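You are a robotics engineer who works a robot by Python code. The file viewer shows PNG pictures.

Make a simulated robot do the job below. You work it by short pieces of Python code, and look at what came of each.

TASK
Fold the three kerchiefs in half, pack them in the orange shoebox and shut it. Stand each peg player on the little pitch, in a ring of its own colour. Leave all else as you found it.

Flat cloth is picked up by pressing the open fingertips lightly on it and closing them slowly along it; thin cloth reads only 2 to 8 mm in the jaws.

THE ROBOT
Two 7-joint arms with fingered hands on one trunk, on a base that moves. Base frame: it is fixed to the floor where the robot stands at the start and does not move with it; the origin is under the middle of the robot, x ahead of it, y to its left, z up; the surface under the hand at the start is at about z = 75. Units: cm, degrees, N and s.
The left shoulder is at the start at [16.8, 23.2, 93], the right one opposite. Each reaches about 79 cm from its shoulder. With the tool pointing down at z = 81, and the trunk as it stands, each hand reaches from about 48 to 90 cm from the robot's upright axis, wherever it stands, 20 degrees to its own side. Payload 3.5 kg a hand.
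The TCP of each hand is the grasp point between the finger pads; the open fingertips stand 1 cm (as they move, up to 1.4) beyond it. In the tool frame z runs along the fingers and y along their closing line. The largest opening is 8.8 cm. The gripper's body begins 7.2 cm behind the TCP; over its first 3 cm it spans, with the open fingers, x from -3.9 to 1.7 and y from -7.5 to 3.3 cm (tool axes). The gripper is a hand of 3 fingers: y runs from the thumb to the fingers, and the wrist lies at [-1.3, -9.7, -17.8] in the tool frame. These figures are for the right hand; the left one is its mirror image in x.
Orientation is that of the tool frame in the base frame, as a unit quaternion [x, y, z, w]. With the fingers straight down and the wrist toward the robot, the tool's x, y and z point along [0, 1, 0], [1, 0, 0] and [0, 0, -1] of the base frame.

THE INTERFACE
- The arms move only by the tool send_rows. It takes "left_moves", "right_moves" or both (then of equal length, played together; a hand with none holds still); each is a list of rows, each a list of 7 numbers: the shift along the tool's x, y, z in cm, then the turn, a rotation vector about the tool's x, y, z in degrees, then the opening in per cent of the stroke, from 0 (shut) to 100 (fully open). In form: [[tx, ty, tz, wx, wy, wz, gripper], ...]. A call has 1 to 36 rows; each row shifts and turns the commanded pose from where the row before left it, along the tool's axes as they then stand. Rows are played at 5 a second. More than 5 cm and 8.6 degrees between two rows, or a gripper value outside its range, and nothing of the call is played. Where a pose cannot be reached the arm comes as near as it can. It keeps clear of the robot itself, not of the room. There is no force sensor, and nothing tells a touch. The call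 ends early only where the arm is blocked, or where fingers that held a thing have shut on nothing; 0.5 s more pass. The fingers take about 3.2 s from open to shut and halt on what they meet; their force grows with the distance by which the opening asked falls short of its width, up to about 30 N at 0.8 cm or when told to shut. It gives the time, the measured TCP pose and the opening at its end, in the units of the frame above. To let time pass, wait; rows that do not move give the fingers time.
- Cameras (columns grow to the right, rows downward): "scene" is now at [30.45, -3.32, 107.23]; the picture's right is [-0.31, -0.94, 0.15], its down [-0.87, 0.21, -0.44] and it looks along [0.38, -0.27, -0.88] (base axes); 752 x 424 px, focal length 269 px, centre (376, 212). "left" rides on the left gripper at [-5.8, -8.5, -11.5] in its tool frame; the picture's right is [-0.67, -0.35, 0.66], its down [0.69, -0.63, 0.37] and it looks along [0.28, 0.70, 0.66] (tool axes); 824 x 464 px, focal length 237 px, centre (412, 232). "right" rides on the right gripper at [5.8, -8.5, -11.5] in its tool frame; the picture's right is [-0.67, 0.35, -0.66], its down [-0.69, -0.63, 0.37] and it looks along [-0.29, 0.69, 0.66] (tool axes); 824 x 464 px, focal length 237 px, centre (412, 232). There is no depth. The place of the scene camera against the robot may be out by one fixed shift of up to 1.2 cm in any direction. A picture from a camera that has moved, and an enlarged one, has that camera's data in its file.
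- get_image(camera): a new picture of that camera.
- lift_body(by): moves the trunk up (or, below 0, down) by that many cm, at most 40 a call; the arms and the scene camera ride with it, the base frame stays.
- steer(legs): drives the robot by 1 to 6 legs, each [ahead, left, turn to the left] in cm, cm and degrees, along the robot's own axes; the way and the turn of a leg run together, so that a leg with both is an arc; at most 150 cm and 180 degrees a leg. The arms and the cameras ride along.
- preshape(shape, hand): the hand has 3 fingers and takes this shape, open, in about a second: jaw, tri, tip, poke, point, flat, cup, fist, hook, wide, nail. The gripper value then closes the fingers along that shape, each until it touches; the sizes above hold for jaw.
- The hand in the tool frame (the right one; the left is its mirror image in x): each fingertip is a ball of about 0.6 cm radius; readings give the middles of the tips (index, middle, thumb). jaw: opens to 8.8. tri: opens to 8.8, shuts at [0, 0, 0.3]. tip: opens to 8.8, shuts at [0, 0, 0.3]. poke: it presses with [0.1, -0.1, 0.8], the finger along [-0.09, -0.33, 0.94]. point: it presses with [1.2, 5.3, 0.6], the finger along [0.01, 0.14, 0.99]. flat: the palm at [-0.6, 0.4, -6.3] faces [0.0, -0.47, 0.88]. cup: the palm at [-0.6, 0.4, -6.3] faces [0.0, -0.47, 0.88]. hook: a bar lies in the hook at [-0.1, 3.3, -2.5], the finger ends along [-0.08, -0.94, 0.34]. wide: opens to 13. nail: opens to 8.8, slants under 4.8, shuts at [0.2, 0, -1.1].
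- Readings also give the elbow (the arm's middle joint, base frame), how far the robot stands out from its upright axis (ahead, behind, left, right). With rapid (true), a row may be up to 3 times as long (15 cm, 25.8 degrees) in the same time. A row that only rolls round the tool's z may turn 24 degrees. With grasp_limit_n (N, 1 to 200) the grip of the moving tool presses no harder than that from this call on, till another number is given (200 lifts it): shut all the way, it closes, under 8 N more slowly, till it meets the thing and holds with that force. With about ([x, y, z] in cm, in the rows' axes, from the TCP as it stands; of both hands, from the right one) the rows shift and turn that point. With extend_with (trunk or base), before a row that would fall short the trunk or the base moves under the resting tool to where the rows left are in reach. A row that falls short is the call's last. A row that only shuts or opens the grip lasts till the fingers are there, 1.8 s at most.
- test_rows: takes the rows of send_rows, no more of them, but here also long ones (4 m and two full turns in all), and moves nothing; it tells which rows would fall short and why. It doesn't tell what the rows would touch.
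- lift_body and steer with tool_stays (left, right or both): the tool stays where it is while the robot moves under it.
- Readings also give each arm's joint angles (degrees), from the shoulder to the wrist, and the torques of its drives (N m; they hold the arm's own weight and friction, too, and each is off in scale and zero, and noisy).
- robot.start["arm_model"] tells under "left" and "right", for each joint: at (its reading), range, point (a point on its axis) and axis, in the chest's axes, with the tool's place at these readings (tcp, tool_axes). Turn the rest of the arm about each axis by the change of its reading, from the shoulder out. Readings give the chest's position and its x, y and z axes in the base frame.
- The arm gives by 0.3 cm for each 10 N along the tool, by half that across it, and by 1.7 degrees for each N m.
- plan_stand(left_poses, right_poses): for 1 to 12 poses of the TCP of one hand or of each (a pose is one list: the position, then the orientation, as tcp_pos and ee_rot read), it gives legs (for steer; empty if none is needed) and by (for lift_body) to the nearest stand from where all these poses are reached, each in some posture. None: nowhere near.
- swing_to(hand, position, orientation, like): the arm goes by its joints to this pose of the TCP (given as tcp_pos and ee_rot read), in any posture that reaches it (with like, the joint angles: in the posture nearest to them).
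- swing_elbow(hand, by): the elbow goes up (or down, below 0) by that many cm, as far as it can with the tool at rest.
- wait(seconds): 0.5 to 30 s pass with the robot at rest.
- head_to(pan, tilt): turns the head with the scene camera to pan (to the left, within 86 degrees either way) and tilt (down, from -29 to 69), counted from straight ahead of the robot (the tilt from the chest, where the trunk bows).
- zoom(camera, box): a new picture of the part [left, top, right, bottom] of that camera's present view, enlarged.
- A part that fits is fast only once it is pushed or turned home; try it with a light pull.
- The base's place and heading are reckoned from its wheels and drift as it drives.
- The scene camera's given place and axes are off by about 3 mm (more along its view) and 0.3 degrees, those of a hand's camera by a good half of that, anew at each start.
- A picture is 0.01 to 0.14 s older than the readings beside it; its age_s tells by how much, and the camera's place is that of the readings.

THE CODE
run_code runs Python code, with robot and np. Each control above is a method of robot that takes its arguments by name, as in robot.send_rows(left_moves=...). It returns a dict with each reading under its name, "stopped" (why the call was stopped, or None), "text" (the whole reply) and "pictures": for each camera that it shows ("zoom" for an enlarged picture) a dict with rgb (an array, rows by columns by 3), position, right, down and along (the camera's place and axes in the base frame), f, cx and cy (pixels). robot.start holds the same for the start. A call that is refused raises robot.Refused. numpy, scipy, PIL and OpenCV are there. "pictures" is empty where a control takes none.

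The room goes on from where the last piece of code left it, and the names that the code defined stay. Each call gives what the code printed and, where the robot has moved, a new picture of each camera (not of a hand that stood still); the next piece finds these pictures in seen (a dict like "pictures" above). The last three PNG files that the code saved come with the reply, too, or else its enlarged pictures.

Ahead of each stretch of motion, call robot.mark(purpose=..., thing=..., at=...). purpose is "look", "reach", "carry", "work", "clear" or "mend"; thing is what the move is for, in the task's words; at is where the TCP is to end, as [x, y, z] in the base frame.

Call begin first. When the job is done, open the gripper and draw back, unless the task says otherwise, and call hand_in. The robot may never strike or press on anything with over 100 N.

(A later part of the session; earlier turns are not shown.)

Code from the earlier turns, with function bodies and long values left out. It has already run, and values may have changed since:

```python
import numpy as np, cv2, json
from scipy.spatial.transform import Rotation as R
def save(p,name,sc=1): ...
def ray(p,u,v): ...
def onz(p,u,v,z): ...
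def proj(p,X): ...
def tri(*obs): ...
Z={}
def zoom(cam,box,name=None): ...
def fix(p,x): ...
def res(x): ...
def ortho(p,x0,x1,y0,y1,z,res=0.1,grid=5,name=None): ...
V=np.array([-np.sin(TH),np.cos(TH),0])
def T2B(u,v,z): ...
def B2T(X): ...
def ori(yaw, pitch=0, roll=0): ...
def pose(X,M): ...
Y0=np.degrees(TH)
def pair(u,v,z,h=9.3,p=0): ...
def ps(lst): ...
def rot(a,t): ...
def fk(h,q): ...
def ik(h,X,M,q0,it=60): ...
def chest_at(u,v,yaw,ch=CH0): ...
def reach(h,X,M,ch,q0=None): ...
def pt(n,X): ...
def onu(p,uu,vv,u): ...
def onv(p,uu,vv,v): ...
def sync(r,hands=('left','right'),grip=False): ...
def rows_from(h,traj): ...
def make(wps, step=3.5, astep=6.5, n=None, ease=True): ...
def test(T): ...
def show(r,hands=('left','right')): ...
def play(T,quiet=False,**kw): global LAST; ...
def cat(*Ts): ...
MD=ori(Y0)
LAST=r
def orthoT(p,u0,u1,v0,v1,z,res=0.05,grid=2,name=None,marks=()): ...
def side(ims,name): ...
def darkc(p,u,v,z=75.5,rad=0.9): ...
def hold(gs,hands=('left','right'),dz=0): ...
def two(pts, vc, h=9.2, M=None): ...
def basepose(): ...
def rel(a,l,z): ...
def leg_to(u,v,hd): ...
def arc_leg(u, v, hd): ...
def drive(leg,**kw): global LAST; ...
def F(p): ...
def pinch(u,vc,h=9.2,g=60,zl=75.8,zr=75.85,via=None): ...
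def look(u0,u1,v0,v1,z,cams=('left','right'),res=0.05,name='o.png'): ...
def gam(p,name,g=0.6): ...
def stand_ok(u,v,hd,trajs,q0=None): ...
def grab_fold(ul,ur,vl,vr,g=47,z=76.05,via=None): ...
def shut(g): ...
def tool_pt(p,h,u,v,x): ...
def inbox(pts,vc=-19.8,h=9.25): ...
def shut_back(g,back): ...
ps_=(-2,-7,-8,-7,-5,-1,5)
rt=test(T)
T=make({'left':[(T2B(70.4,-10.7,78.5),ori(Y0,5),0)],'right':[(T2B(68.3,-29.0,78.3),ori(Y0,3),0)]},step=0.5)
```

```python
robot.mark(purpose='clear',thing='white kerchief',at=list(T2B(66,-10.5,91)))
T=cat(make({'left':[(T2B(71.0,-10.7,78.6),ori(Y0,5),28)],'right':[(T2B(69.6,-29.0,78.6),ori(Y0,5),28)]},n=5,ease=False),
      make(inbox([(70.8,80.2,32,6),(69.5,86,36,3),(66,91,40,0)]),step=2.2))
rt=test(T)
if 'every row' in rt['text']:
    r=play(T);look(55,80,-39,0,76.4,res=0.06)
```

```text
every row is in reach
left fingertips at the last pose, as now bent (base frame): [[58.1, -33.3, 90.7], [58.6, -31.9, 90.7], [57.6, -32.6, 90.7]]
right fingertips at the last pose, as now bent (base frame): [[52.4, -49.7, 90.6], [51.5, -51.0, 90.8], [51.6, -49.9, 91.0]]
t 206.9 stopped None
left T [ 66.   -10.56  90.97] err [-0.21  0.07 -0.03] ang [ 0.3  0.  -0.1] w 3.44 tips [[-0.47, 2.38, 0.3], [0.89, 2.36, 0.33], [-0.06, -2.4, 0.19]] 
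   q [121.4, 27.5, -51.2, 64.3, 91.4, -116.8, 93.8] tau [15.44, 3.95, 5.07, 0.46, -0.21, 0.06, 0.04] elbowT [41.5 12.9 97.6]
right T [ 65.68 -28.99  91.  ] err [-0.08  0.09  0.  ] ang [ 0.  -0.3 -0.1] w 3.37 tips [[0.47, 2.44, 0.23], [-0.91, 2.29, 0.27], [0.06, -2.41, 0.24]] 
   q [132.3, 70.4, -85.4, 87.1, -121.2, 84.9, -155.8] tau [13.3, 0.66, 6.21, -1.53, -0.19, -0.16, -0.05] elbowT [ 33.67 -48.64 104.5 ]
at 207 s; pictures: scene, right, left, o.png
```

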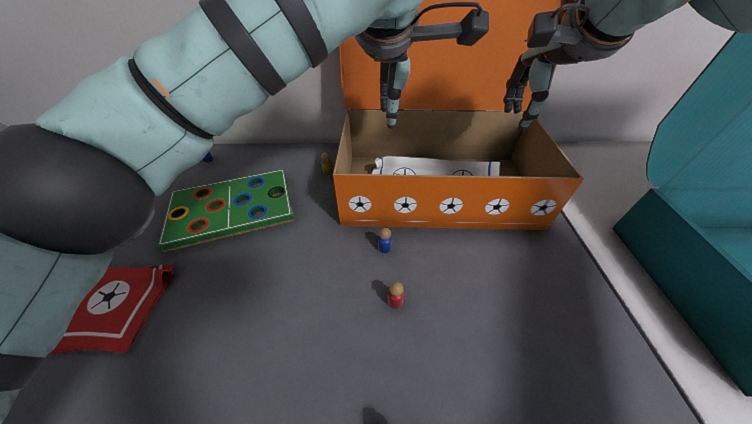

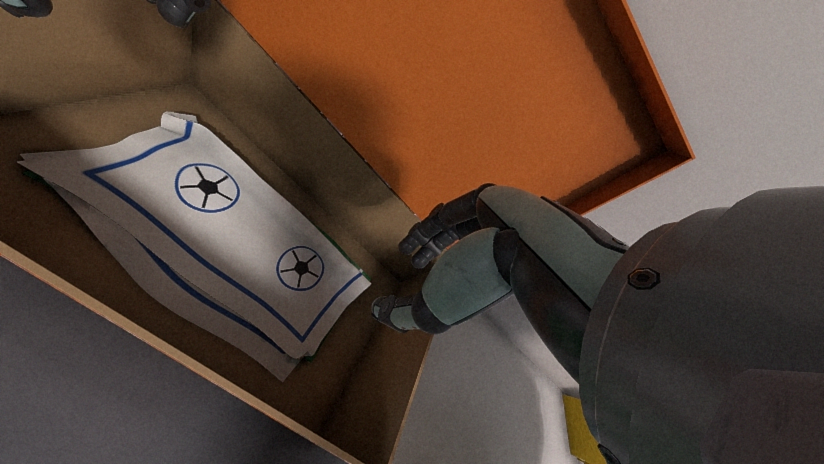

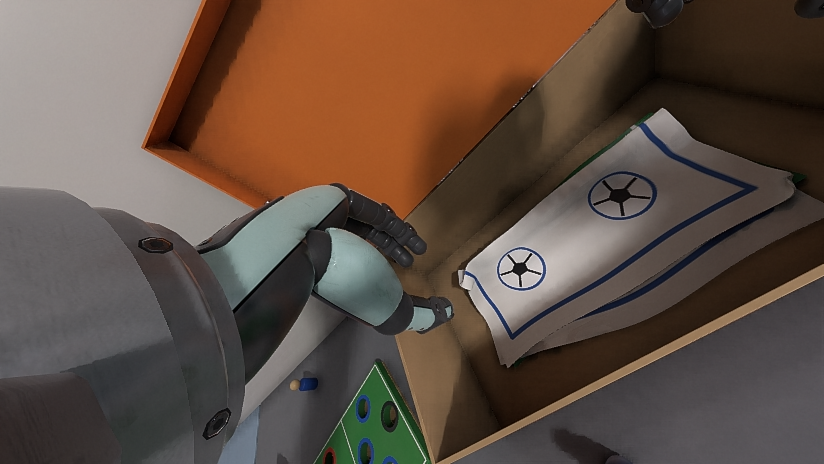

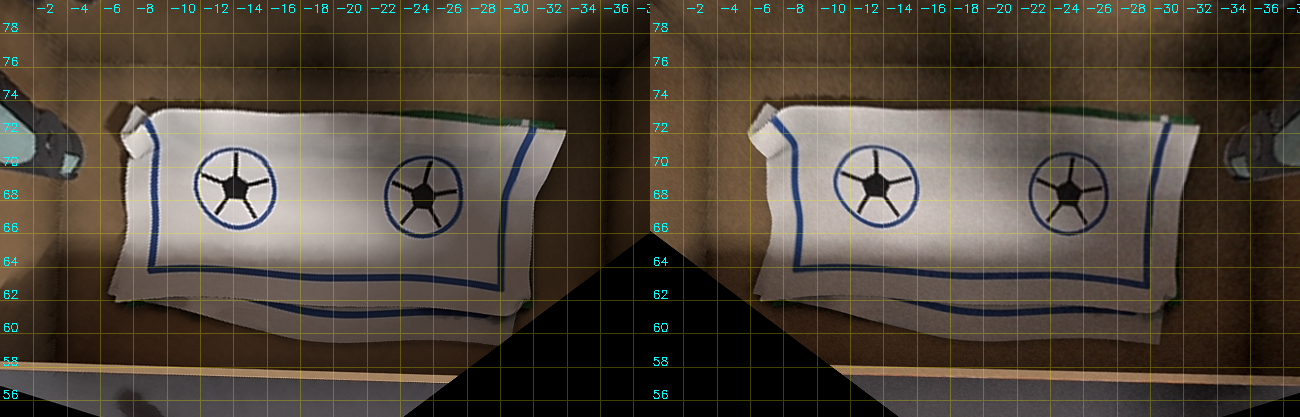

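```python
sync(LAST)
b,h=basepose();ROT=27.
Rb=R.from_euler('z',-ROT,degrees=True)
def pre(X): return b+Rb.apply(X-b)
XL=pre(T2B(48.5,41.5,89.5));XR=pre(T2B(48.5,23.3,89.5));print(B2T(XL),B2T(XR))
robot.mark(purpose='reach',thing='red kerchief',at=list(T2B(48.5,41.5,89.5)))
T=make({'left':[(T2B(63.5,-1,90.3),ori(Y0-13),40),(XL,ori(Y0-ROT),40)],'right':[(T2B(60.5,-18.5,90.3),ori(Y0-8),40),(XR,ori(Y0-ROT+10),40)]},step=3,astep=5)
rt=test(T)
print(stand_ok(*B2T(b)[:2],h+ROT,{'left':[(T2B(49,43.6,z),MD,0) for z in (85,76,90)],'right':[(T2B(49,26,z),ori(Y0+10),0) for z in (85,76,90)]}))
```

```text
[65.3  11.51 89.5 ] [57.03 -4.7  89.5 ]
every row is in reach
left fingertips at the last pose, as now bent (base frame): [[66.5, -14.0, 89.2], [67.5, -13.0, 89.2], [63.6, -10.1, 89.2]]
right fingertips at the last pose, as now bent (base frame): [[54.0, -25.2, 89.2], [53.0, -26.3, 89.2], [49.9, -22.7, 89.2]]
{'left': (np.float64(0.03), 'elbow min/max', np.float64(75.0), np.float64(83.0), 'q', array([ 100.,   57.,  -31.,   75.,  105., -105.,   40.]), 'elbowT', array([15., 45., 93.])), 'right': (np.float64(0.03), 'elbow min/max', np.float64(72.0), np.float64(80.0), 'q', array([ 143.,   29.,  -90.,   72., -131.,  107., -124.]), 'elbowT', array([ 42.,  -6., 107.]))}
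at 207 s; pictures: scene
```

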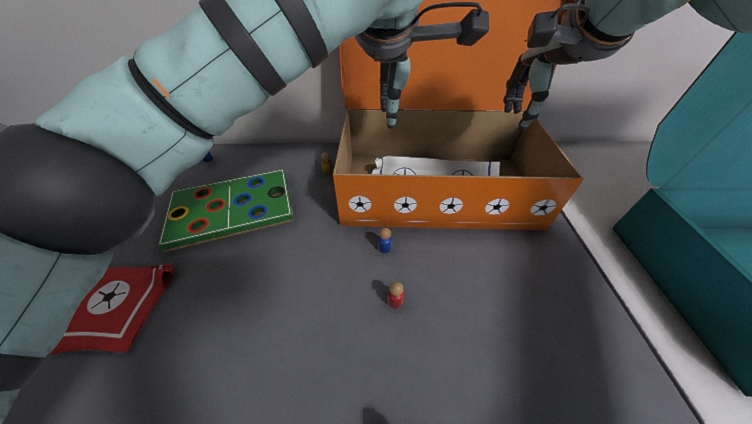

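```python
play(T,quiet=True);drive([0,0,ROT]);P=look(32,60,16,54,75.6,res=0.06)
```

```text
base [-5.19 -8.39  0.  ] 6.8 stopped None
t 212.0 stopped None
left T [48.82 41.21 89.48] err [0. 0. 0.] ang [0. 0. 0.] w 3.44 tips [[-0.47, 2.38, 0.3], [0.89, 2.36, 0.33], [-0.06, -2.4, 0.19]] 
   q [99.4, 59.0, -32.6, 83.4, 105.9, -105.8, 47.0] tau [12.46, 5.93, 5.65, 0.95, -0.02, 0.29, 0.04] elbowT [14.66 46.26 92.4 ]
right T [48.69 22.99 89.54] err [0. 0. 0.] ang [0. 0. 0.] w 3.37 tips [[0.47, 2.44, 0.23], [-0.91, 2.29, 0.27], [0.06, -2.41, 0.24]] 
   q [144.6, 35.4, -90.3, 84.6, -130.8, 108.2, -119.4] tau [14.05, 3.67, 5.58, -2.31, -0.32, -0.03, -0.05] elbowT [ 43.28  -8.62 108.4 ]
at 212 s; pictures: scene, right, left, o.png
```

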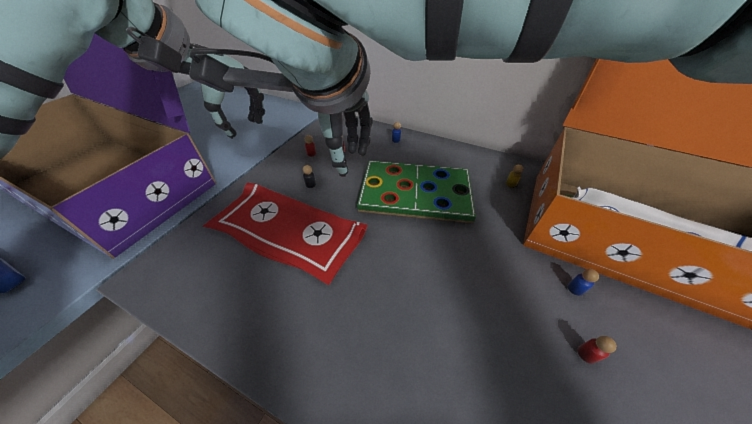

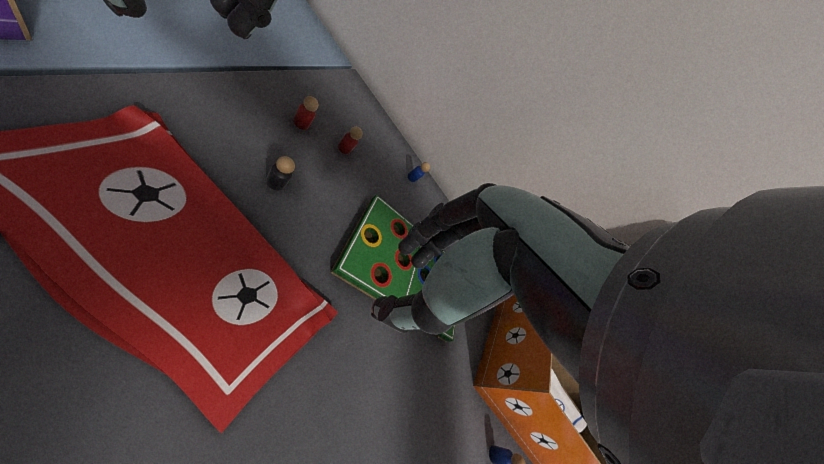

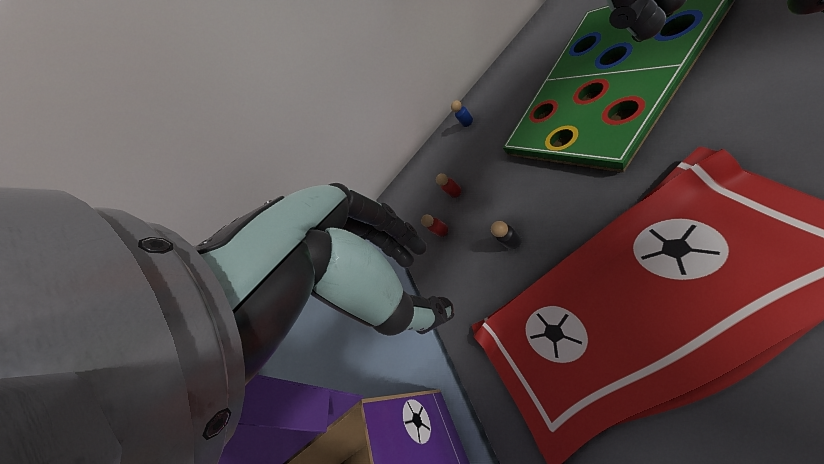

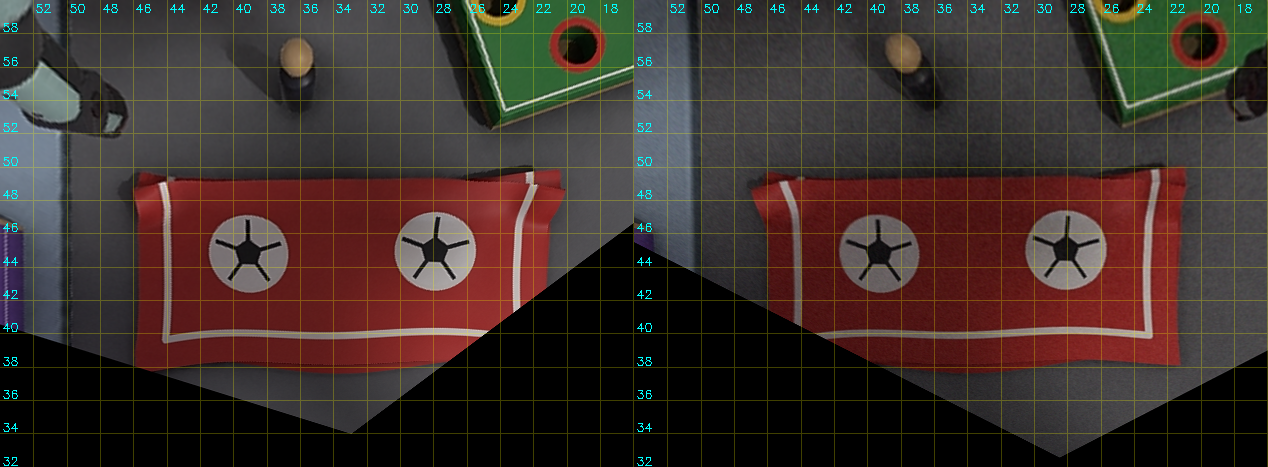

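```python
MR=ori(Y0+10)
robot.mark(purpose='reach',thing='red kerchief',at=list(T2B(48.2,43.5,76.1)))
T=make({'left':[(T2B(48.2,43.4,83),MD,40),(T2B(48.2,43.5,78.6),MD,40)],'right':[(T2B(48.2,25.9,83),MR,40),(T2B(48.2,26.0,78.6),MR,40)]},step=2)
rt=test(T)
if 'every row' in rt['text']:
    r=play(T);sync(r)
    r=play(make({'left':[(T2B(48.2,43.5,76.05),MD,40)],'right':[(T2B(48.2,26.0,76.1),MR,40)]},step=1.0))
    r=shut_back(40,1.4)
    P=look(32,60,16,54,75.6,res=0.06)
```

```text
every row is in reach
left fingertips at the last pose, as now bent (base frame): [[62.4, 22.9, 78.3], [62.8, 24.2, 78.3], [58.0, 25.0, 78.4]]
right fingertips at the last pose, as now bent (base frame): [[56.6, 7.8, 78.3], [56.3, 6.4, 78.3], [51.8, 8.1, 78.3]]
t 214.8 stopped None
left T [48.19 43.59 78.59] err [ 0.02  0.08 -0.01] ang [ 0.1  0.1 -0.2] w 3.44 tips [[-0.47, 2.38, 0.3], [0.89, 2.36, 0.33], [-0.06, -2.4, 0.19]] 
   q [83.3, 59.4, -30.1, 87.8, 95.0, -92.1, 38.3] tau [12.05, 7.18, 5.85, 1.1, -0.03, 0.33, 0.04] elbowT [11.53 47.23 86.2 ]
right T [48.19 25.99 78.62] err [-0.02 -0.    0.02] ang [ 0.   0.2 -0. ] w 3.37 tips [[0.47, 2.44, 0.23], [-0.91, 2.29, 0.27], [0.06, -2.41, 0.24]] 
   q [134.5, 27.6, -93.6, 83.4, -136.9, 100.4, -107.4] tau [14.52, 4.52, 5.78, -1.4, -0.34, -0.06, -0.02] elbowT [ 44.04  -4.93 102.4 ]
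t 216.1 stopped None
left T [48.16 43.46 76.08] err [-0.05 -0.03  0.03] ang [ 0.   0.2 -0.1] w 3.44 tips [[-0.47, 2.38, 0.3], [0.89, 2.36, 0.33], [0.08, -2.39, 0.18]] 
   q [80.3, 58.5, -30.2, 88.4, 92.0, -89.0, 37.0] tau [12.01, 6.2, 5.06, 1.16, 0.05, 0.23, 0.03] elbowT [11.06 47.06 84.8 ]
right T [48.24 25.95 76.2 ] err [ 0.02 -0.06  0.1 ] ang [ 0.1 -0.2 -0. ] w 3.43 tips [[0.47, 2.44, 0.23], [-0.91, 2.29, 0.27], [-0.07, -2.43, 0.19]] 
   q [132.2, 26.7, -94.8, 83.9, -138.7, 98.7, -104.6] tau [12.78, 3.24, 5.26, -1.36, -0.09, -0.06, -0.07] elbowT [ 44.29  -4.73 101.1 ]
t 218.4 stopped None
left T [46.79 43.46 76.24] err [-0.02 -0.03  0.19] ang [-0.1  0.1 -0.1] w 0.64 tips [[-0.57, 0.89, 0.27], [0.91, 0.75, 0.11], [-0.23, -0.3, -0.06]] 
   q [78.3, 60.9, -29.4, 91.9, 93.0, -88.9, 38.2] tau [9.74, 7.18, 4.26, 0.52, -0.07, -0.25, -0.03] elbowT [ 9.78 47.65 84.9 ]
right T [46.84 25.96 76.2 ] err [ 0.03 -0.05  0.1 ] ang [ 0.1 -0.5 -0. ] w 0.59 tips [[0.43, 0.87, 0.32], [-1.01, 0.6, 0.1], [0.16, -0.18, -0.03]] 
   q [132.0, 26.0, -93.6, 85.6, -140.5, 101.3, -103.8] tau [12.66, 2.86, 4.99, -0.7, 0.25, 0.24, -0.11] elbowT [ 44.15  -4.35 100.9 ]
at 219 s; pictures: scene, right, left, o.png
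```

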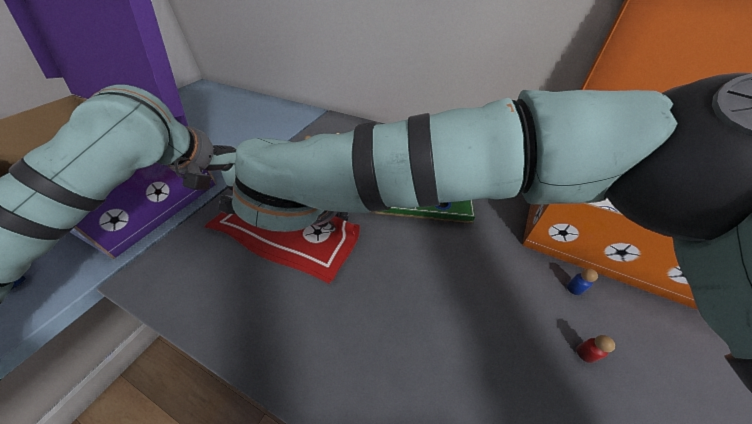

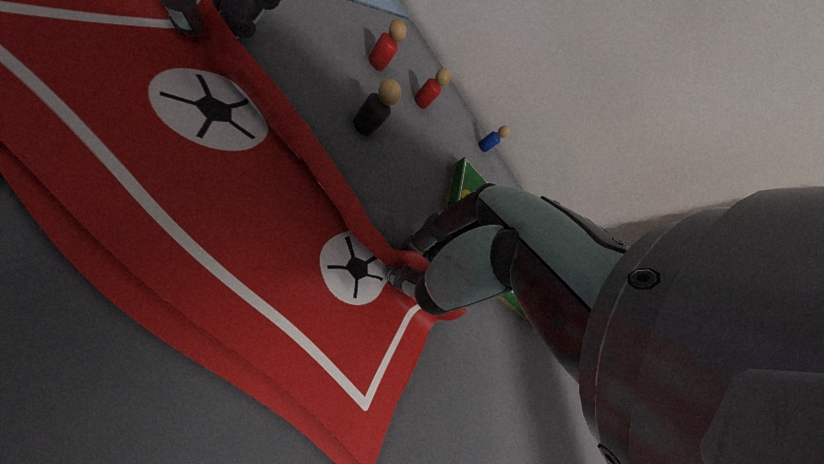

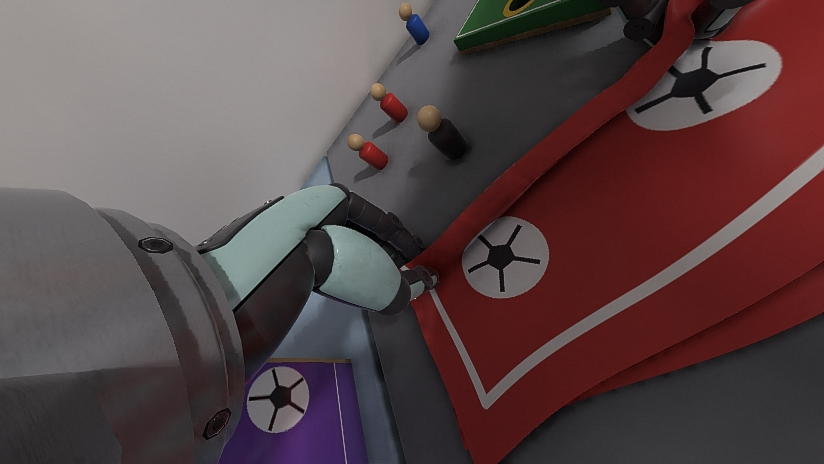

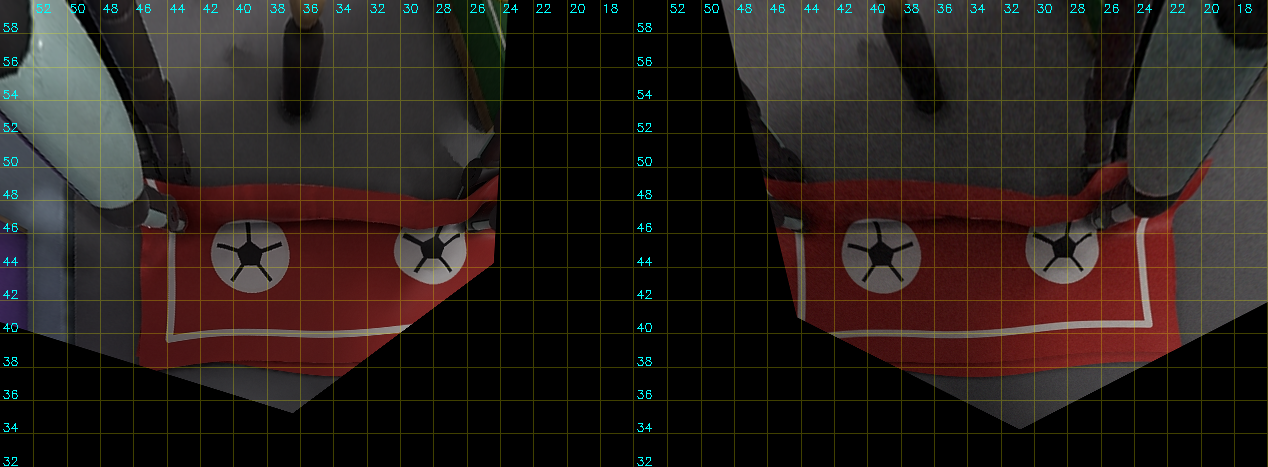

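```python
b,h=basepose()
def rigid(pts,half=8.75):
    out={'left':[],'right':[]}
    for C,yaw in pts:
        d=R.from_euler('z',yaw,degrees=True).apply(V)
        out['left'].append((C+half*d,ori(Y0+yaw),0));out['right'].append((C-half*d,ori(Y0+yaw+10),0))
    return out
Cend=b+R.from_euler('z',h-Y0,degrees=True).apply(T2B(59,-18.6,98.8)-b)
print(B2T(Cend))
robot.mark(purpose='carry',thing='red kerchief',at=list(T2B(59,-9.85,98.8)))
T=make(rigid([(T2B(46.2,34.7,80),0),(T2B(45.8,33.5,89),2),(T2B(49.5,24,96.5),13),(Cend,h-Y0)]),step=2.2,astep=4)
print([round(float(np.linalg.norm(a[0]-c[0])),1) for a,c in zip(T['left'],T['right'])])
rt=test(T)
if 'every row' in rt['text']:
    r=play(T);drive([0,0,Y0-h]);zoom('scene',[330,40,630,210],'g');
```

```text
[56.64 11.65 98.8 ]
[17.5, 17.5, 17.5, 17.5, 17.5, 17.5, 17.5, 17.5, 17.5, 17.4, 17.4, 17.5, 17.5, 17.5, 17.5, 17.5, 17.5, 17.5, 17.5, 17.5, 17.5]
every row is in reach
left fingertips at the last pose, as now bent (base frame): [[57.1, -0.4, 98.5], [56.6, 1.0, 98.6], [55.9, -0.3, 98.8]]
right fingertips at the last pose, as now bent (base frame): [[58.8, -16.7, 98.5], [58.9, -18.2, 98.6], [57.9, -17.4, 98.8]]
t 224.0 stopped None
left T [52.65 19.45 98.81] err [-0.01  0.01  0.01] ang [-0.1 -0.1 -0.1] w 0.08 tips [[-0.57, 0.82, 0.35], [0.6, 0.5, 0.26], [-0.35, -0.23, 0.07]] 
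   q [134.0, 37.3, -59.9, 77.0, 113.9, -125.2, 108.8] tau [13.27, 3.96, 5.18, -1.34, -0.33, 0.02, 0.04] elbowT [ 23.68  33.71 104.8 ]
right T [60.53  3.87 98.78] err [-0.07  0.04 -0.02] ang [-0.  -0.4 -0.2] w 0.0 tips [[0.49, 0.84, 0.35], [-0.88, 0.03, 0.08], [0.29, -0.23, 0.12]] 
   q [142.7, 75.9, -83.5, 94.7, -114.3, 92.9, -165.7] tau [11.3, -0.79, 5.84, -1.88, -0.22, -0.23, -0.07] elbowT [ 45.44 -29.46 107.8 ]
base [-5.01 -8.23  0.  ] -20.7 stopped None
t 225.8 stopped None
left T [58.89 -9.99 98.82] err [0. 0. 0.] ang [0. 0. 0.] w 0.08 tips [[-0.57, 0.82, 0.35], [0.6, 0.5, 0.26], [-0.35, -0.23, 0.07]] 
   q [134.0, 37.3, -59.9, 77.0, 113.9, -125.2, 108.8] tau [12.84, 4.93, 5.46, -0.82, -0.39, 0.06, 0.04] elbowT [ 39.6   16.03 104.8 ]
right T [ 58.81 -27.45  98.77] err [0. 0. 0.] ang [0. 0. 0.] w 0.0 tips [[0.49, 0.84, 0.35], [-0.88, 0.03, 0.08], [0.29, -0.23, 0.12]] 
   q [142.7, 75.8, -83.4, 94.7, -114.3, 92.9, -165.7] tau [11.24, -1.16, 5.87, -1.91, -0.23, -0.25, 0.0] elbowT [ 30.27 -50.11 107.8 ]
at 226 s; pictures: scene, right, left, zg.png
```

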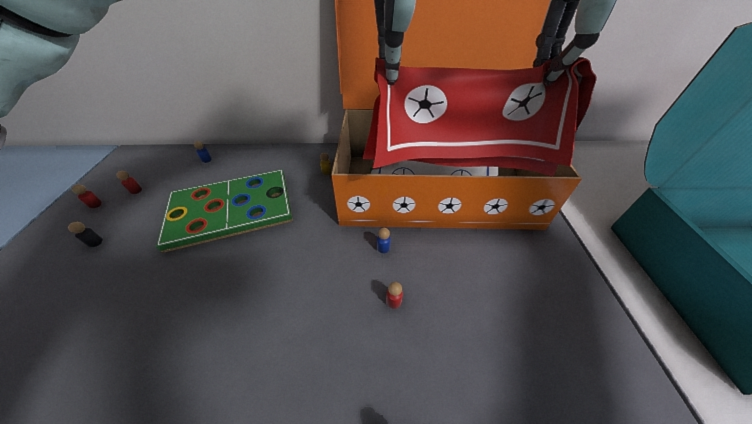

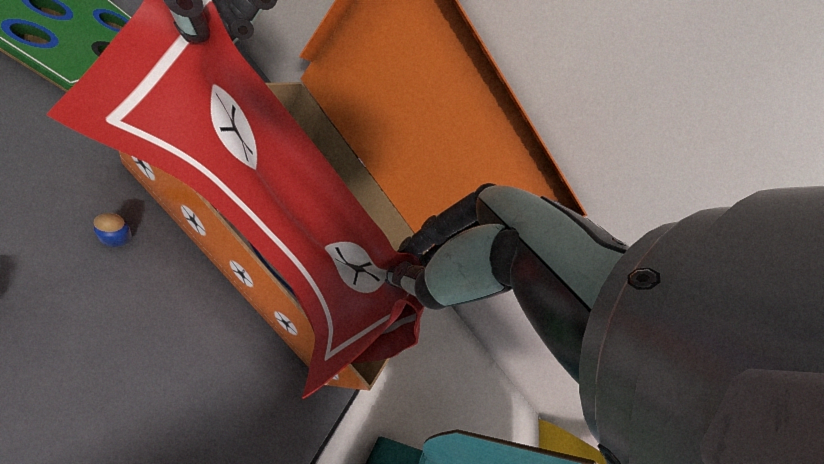

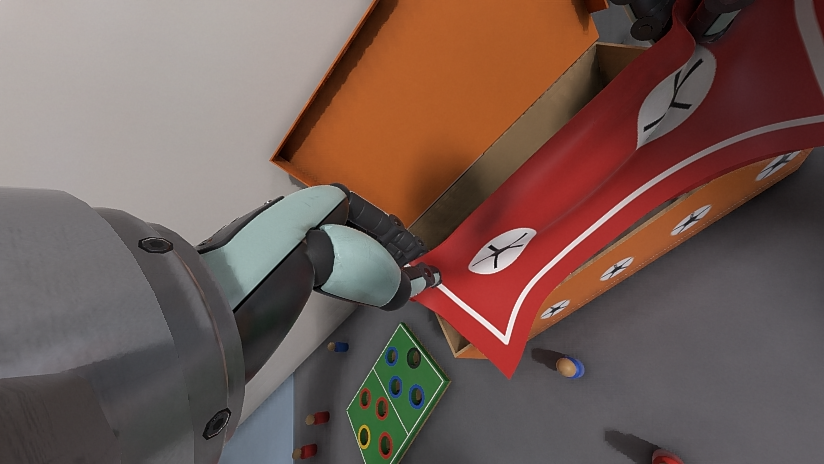

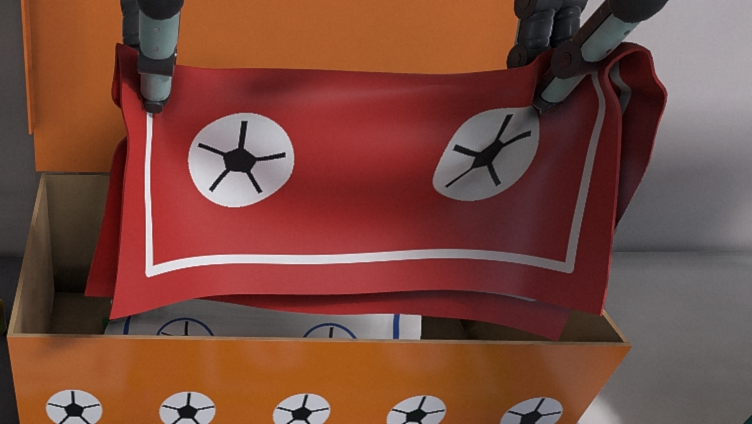

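```python
g=F(Z['g']);L=seen['left'];Rr=seen['right']
pt('top L',tri((g,110,319),(L,510,379),(Rr,48,114)));pt('top R',tri((g,601,316),(Rr,303,398)))
for u in (57,59): print('under L',B2T(onu(g,85,295,u)),'under R',B2T(onu(g,559,339,u)))
pt('FL',tri((g,7,335),(L,455,359)));pt('FR',tri((g,632,344),(Rr,369,390)))
def inbox2(pts):
    return {'left':[(T2B(p[0]+0.2,-9.95,p[1]),ori(Y0,p[3]),p[2]) for p in pts],'right':[(T2B(p[0]-0.1,-27.45,p[1]),ori(Y0+10,p[3]),p[2]) for p in pts]}
T=make(inbox2([(63.5,98.3,0,0),(64.5,94,0,-2),(63.3,90,0,-5),(61.6,87.3,0,-7),(62,85.3,0,-7),(64.3,82.7,0,-5),(67,80.7,0,-1),(70.1,79.6,0,5)]),step=1.3)
rt=test(T)
```

```text
top L [53.04 -8.4  91.12] [0.14, 0.09, 0.19]
top R [ 51.95 -29.7   91.98] [0.1, 0.1]
under L [57.   -7.16 89.46] under R [ 57.   -32.89  86.57]
under L [59.   -7.05 88.04] under R [ 59.   -34.58  84.94]
FL [57.65 -2.68 86.37] [0.05, 0.05]
FR [ 56.75 -36.64  86.45] [0.14, 0.14]
every row is in reach
left fingertips at the last pose, as now bent (base frame): [[63.1, -34.6, 79.3], [63.2, -33.3, 79.4], [62.1, -34.0, 79.5]]
right fingertips at the last pose, as now bent (base frame): [[57.1, -49.7, 79.3], [56.0, -51.0, 79.5], [56.0, -49.8, 79.5]]
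at 227 s; pictures: scene
```

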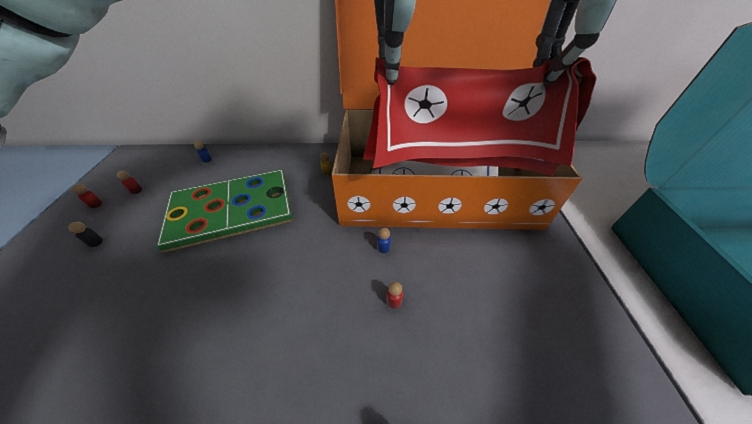

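```python
robot.mark(purpose='carry',thing='red kerchief',at=list(T2B(70.3,-9.95,79.6)))
T=make(inbox2([(63.5,98.9,0,0),(65.2,94.5,0,-2),(64,90.5,0,-5),(61.8,87.3,0,-7),(62.1,85.3,0,-7),(64.3,82.7,0,-5),(67,80.7,0,-1),(70.1,79.6,0,5)]),step=1.3)
rt=test(T)
if 'every row' in rt['text']:
    r=play(T);look(55,80,-39,0,76.8,res=0.06)
    a=robot.zoom(camera='left',box=[380,250,560,464])['pictures']['zoom'];gam(a,'a.png',0.6)
    b=robot.zoom(camera='right',box=[280,250,460,464])['pictures']['zoom'];gam(b,'b.png',0.6)
```

```text
every row is in reach
left fingertips at the last pose, as now bent (base frame): [[63.1, -34.6, 79.3], [63.2, -33.3, 79.4], [62.1, -34.0, 79.5]]
right fingertips at the last pose, as now bent (base frame): [[57.1, -49.7, 79.3], [56.0, -50.9, 79.5], [56.0, -49.7, 79.5]]
t 233.2 stopped None
left T [70.31 -9.92 79.61] err [0.02 0.02 0.01] ang [ 0.2 -0.3  0.2] w 0.08 tips [[-0.57, 0.82, 0.35], [0.6, 0.5, 0.26], [-0.35, -0.23, 0.07]] 
   q [112.6, 28.9, -62.6, 65.7, 74.9, -93.8, 89.3] tau [15.9, 3.86, 5.39, 0.33, -0.36, 0.13, 0.07] elbowT [41.99 14.47 92.4 ]
right T [ 70.08 -27.35  79.59] err [ 0.11  0.07 -0.01] ang [-0.2 -0.  -0.2] w 0.0 tips [[0.49, 0.84, 0.35], [-0.88, 0.03, 0.08], [0.29, -0.23, 0.12]] 
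   q [119.7, 65.8, -88.5, 85.0, -121.7, 59.5, -150.3] tau [14.21, 3.4, 6.6, -0.86, -0.19, -0.25, -0.02] elbowT [ 36.02 -48.09  99.2 ]
at 233 s; pictures: scene, right, left, o.png, a.png, b.png
```

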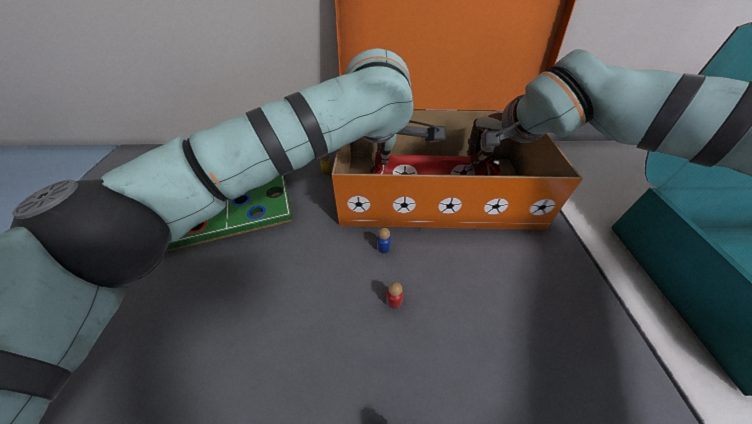

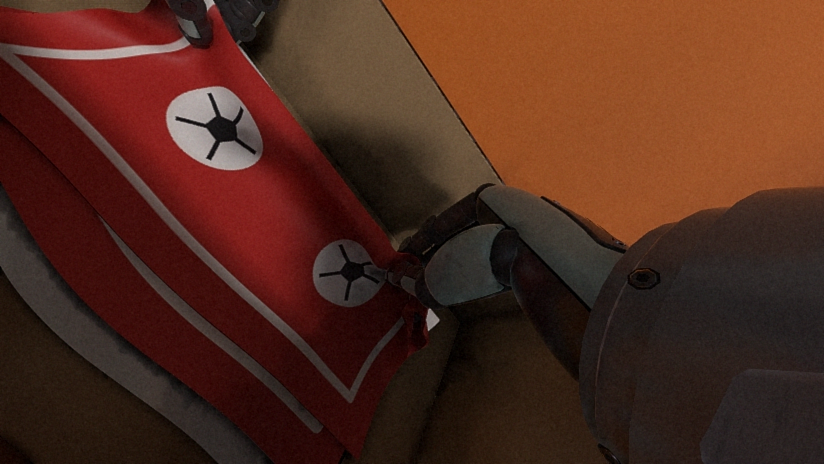

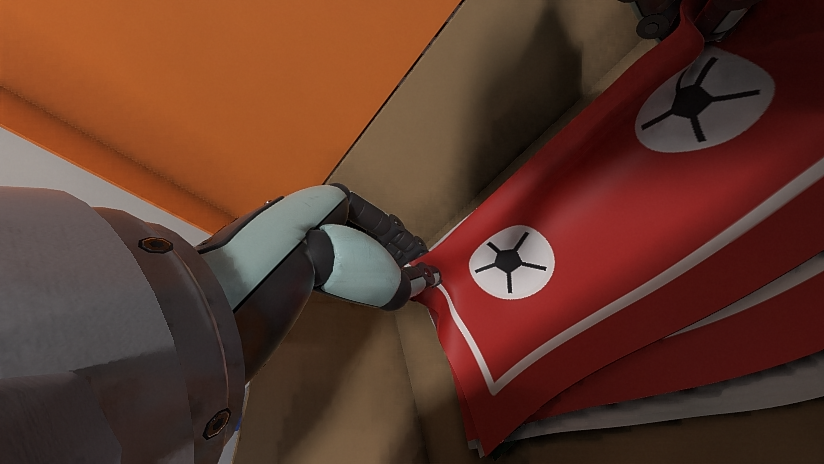

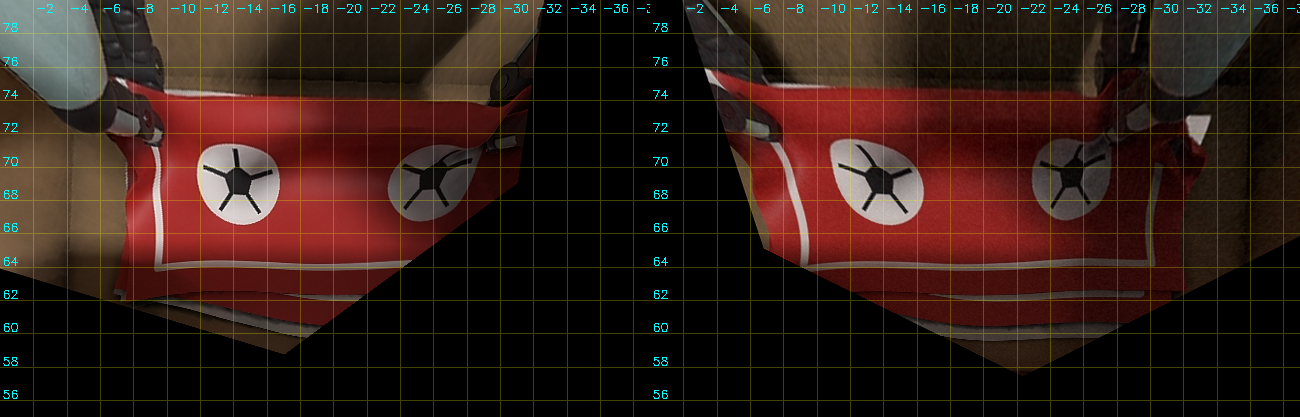

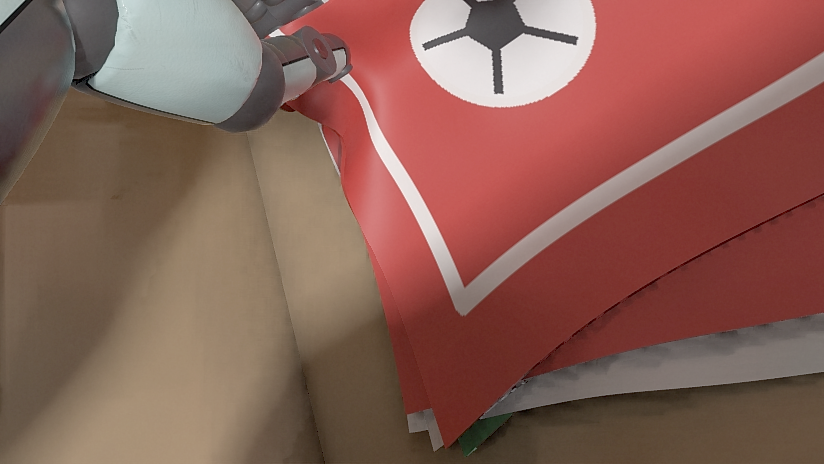

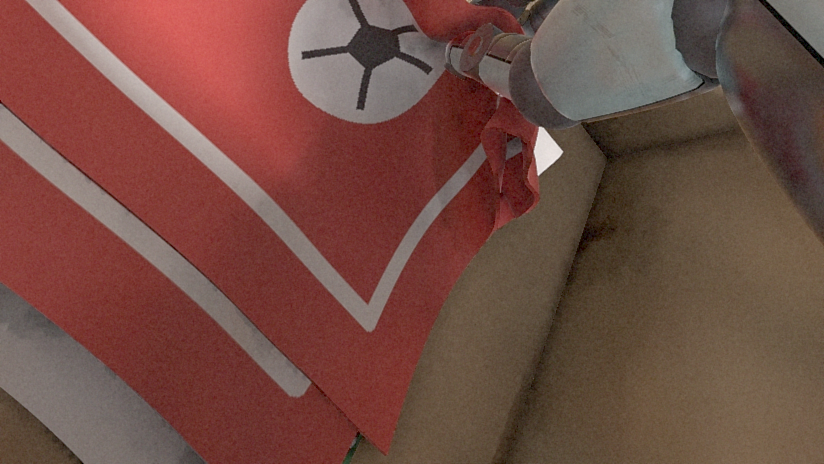

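```python
robot.mark(purpose='clear',thing='red kerchief',at=list(T2B(66,-9.95,92)))
T=cat(make(inbox2([(70.9,79.6,28,7)]),n=5,ease=False),make(inbox2([(71.0,81.5,32,7),(69.8,87,36,4),(66,92,40,0)]),step=2.2))
rt=test(T)
if 'every row' in rt['text']:
    r=play(T);look(55,80,-39,0,77,res=0.06)
    b=robot.zoom(camera='right',box=[250,220,430,400])['pictures']['zoom'];gam(b,'b.png',0.6)
    a=robot.zoom(camera='left',box=[580,60,824,260])['pictures']['zoom'];gam(a,'a.png',0.6)
```

```text
every row is in reach
left fingertips at the last pose, as now bent (base frame): [[59.2, -33.1, 91.6], [59.3, -31.9, 91.8], [58.2, -32.6, 91.9]]
right fingertips at the last pose, as now bent (base frame): [[53.2, -48.3, 91.6], [52.2, -49.5, 91.9], [52.2, -48.3, 91.9]]
t 237.8 stopped None
left T [66.25 -9.94 91.96] err [ 0.05 -0.01 -0.04] ang [ 0.1 -0.1 -0.1] w 3.51 tips [[-0.54, 2.36, 0.39], [0.87, 2.35, 0.23], [0.01, -2.41, 0.26]] 
   q [124.2, 30.2, -55.6, 64.2, 94.7, -114.0, 92.9] tau [14.82, 4.5, 4.98, 0.34, -0.26, 0.11, 0.1] elbowT [41.35 13.59 99.1 ]
right T [ 65.98 -27.44  92.03] err [ 0.08 -0.02  0.03] ang [-0.1 -0.1 -0.1] w 3.37 tips [[0.47, 2.28, 0.33], [-0.91, 2.27, 0.4], [-0.01, -2.39, 0.32]] 
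   q [134.9, 68.9, -87.9, 83.7, -112.2, 79.4, -165.6] tau [12.85, 1.52, 6.11, -1.29, -0.17, -0.24, 0.01] elbowT [ 33.8  -47.85 105.3 ]
at 238 s; pictures: scene, right, left, o.png, b.png, a.png
```

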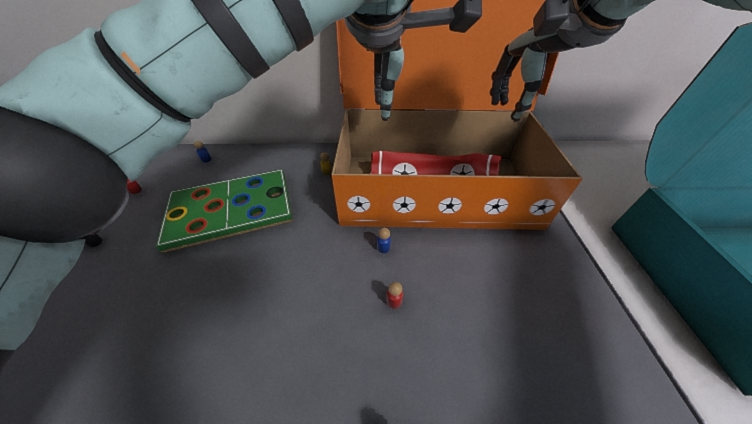

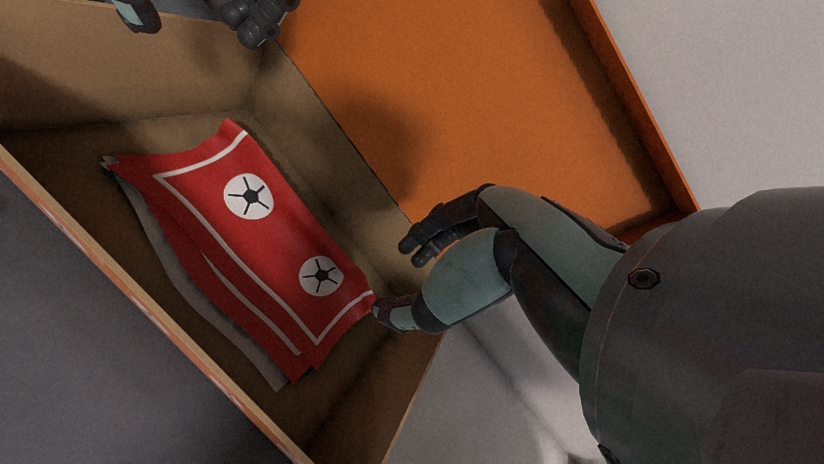

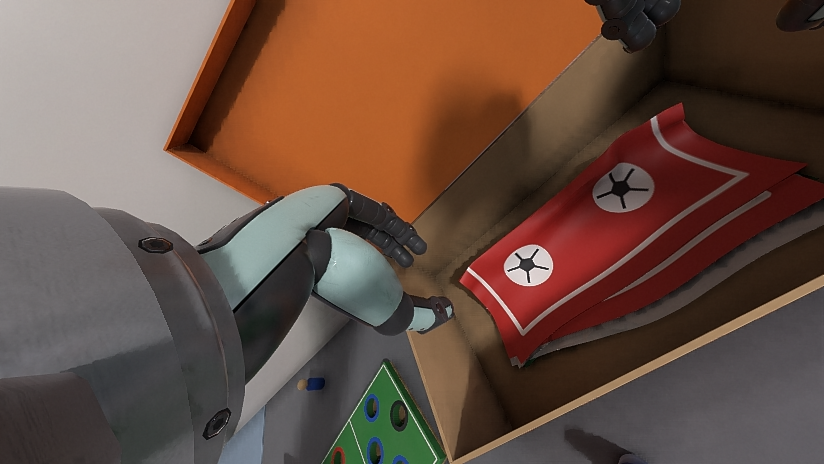

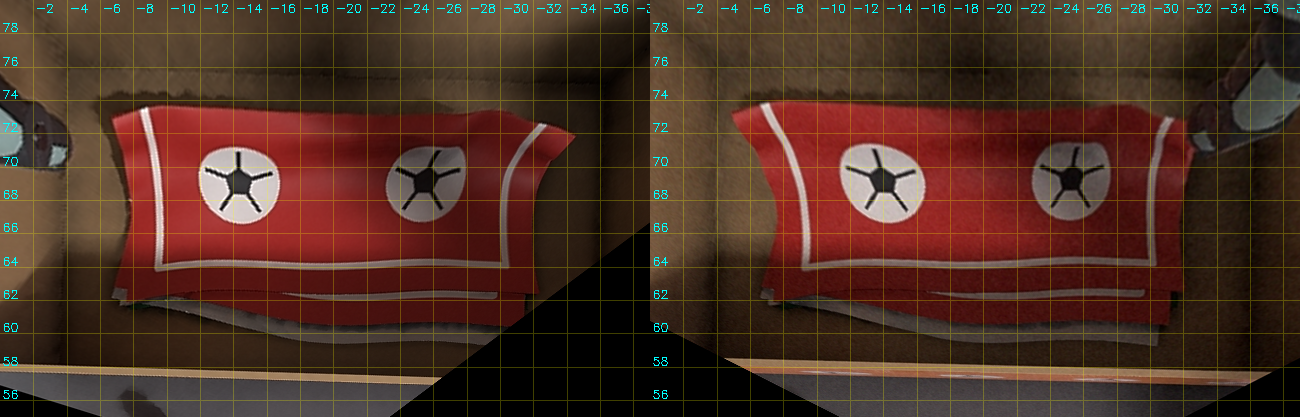

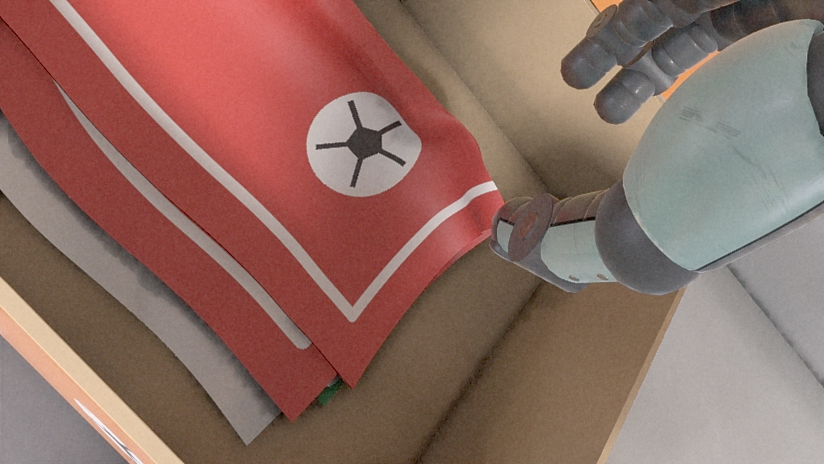

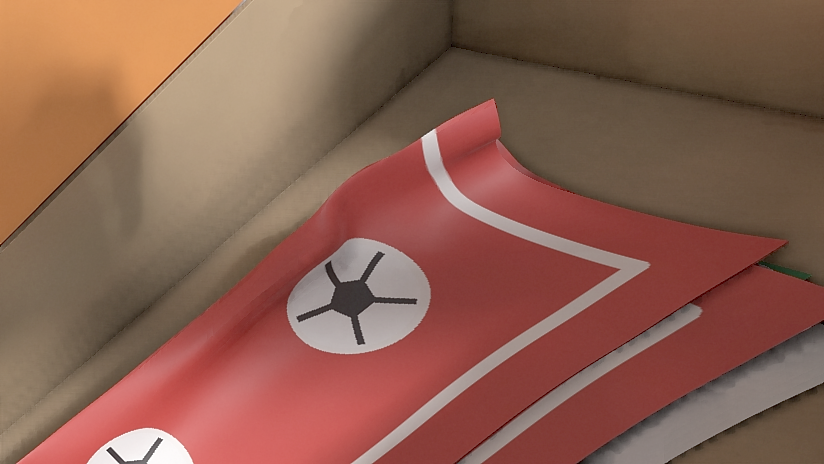

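```python
g=F(zoom('scene',[350,120,520,200],'g'));L=seen['left'];Rr=seen['right']
zl=zoom('left',[100,0,420,260],'gl');zr=zoom('right',[520,0,760,240],'gr')
pt('fold left end',tri((L,468,268),(Rr,247,131)))
pt('fold left corner',tri((L,460,281),(Rr,227,118)))
pt('fold right white',tri((L,653,118),(Rr,374,293)))
pt('front left corner',tri((L,525,335),(Rr,157,176)))
```

```text
fold left end [ 70.35 -10.13  82.43] [0.05, 0.05]
fold left corner [69.63 -8.7  82.6 ] [0.05, 0.05]
fold right white [ 70.62 -30.25  80.69] [0.11, 0.11]
front left corner [63.58 -9.81 78.12] [0.12, 0.12]
at 238 s; pictures: zg.png, zgl.png, zgr.png
```

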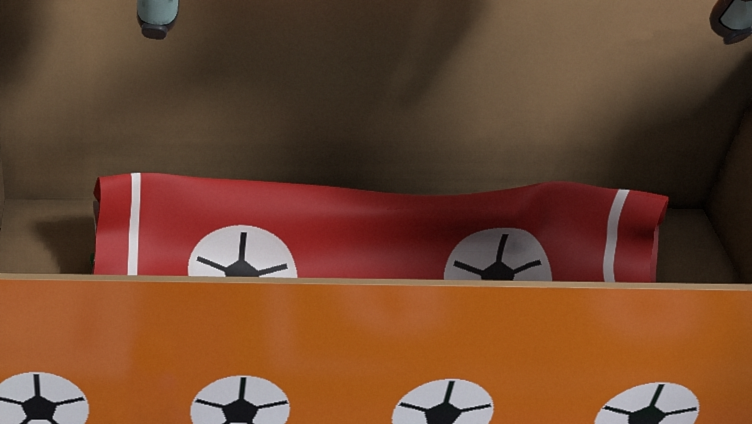

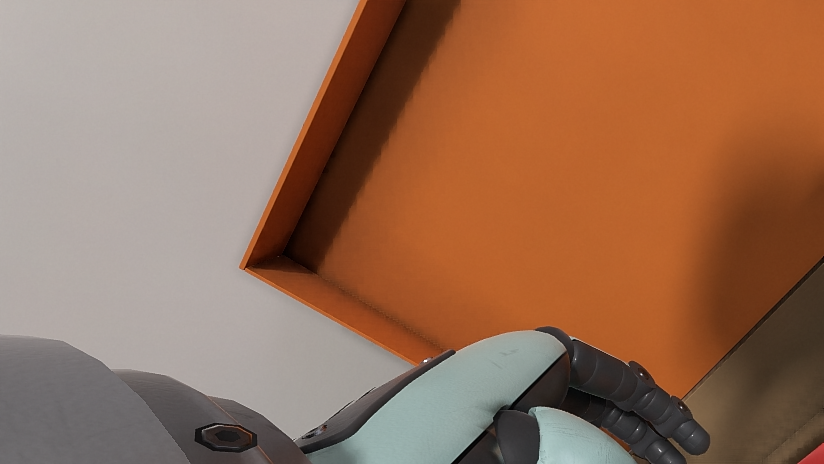

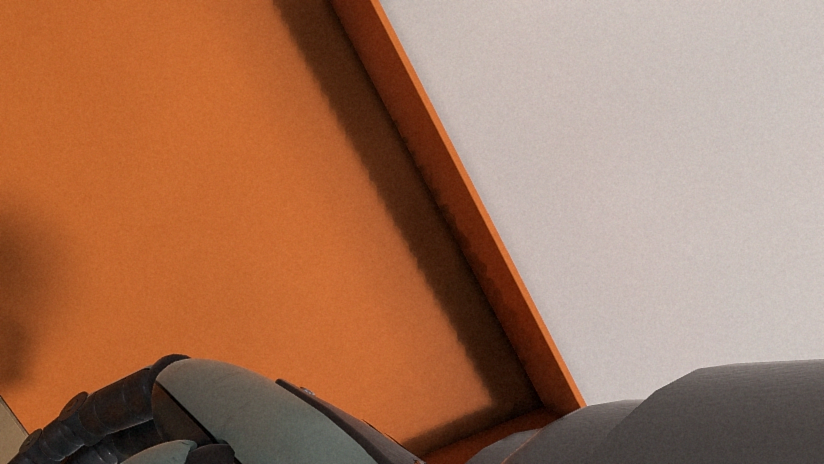

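```python
pt('L',tri((g,137,173),(L,468,268),(Rr,247,131)));pt('R',tri((g,623,190),(L,653,118),(Rr,374,293)))
robot.mark(purpose='work',thing='kerchiefs in the orange shoebox',at=list(T2B(69.6,-9.6,77.6)))
def both(pts):
    return {'left':[(T2B(p[0]+0.2,-9.6,p[1]),ori(Y0,p[3]),p[2]) for p in pts],'right':[(T2B(p[0]-0.2,-29.6,p[1]),ori(Y0,p[3]),p[2]) for p in pts]}
T=cat(make(both([(68.8,86,34,0),(69.5,81.5,30,0)]),step=2.2),make(both([(69.7,77.6,30,0)]),step=1.0))
rt=test(T)
if 'every row' in rt['text']:
    r=play(T)
```

```text
L [70.98 -9.69 81.28] [0.17, 0.13, 0.25]
R [ 70.77 -30.37  80.4 ] [0.04, 0.11, 0.13]
every row is in reach
left fingertips at the last pose, as now bent (base frame): [[64.2, -34.5, 77.3], [64.8, -33.3, 77.3], [59.9, -32.4, 77.4]]
right fingertips at the last pose, as now bent (base frame): [[57.4, -52.3, 77.3], [56.8, -53.6, 77.2], [52.7, -51.1, 77.3]]
Traceback (most recent call last):
  File "code87", line 9, in <module>
    r=play(T)
  File "code13", line 44, in play
    r=robot.send_rows(**{h+'_moves':rows_from(h,t[i:i+36]) for h,t in T.items()},**kw);LAST=r
Refused: row 9 steps farther than a row can; nothing moved
at 238 s; pictures: scene
```

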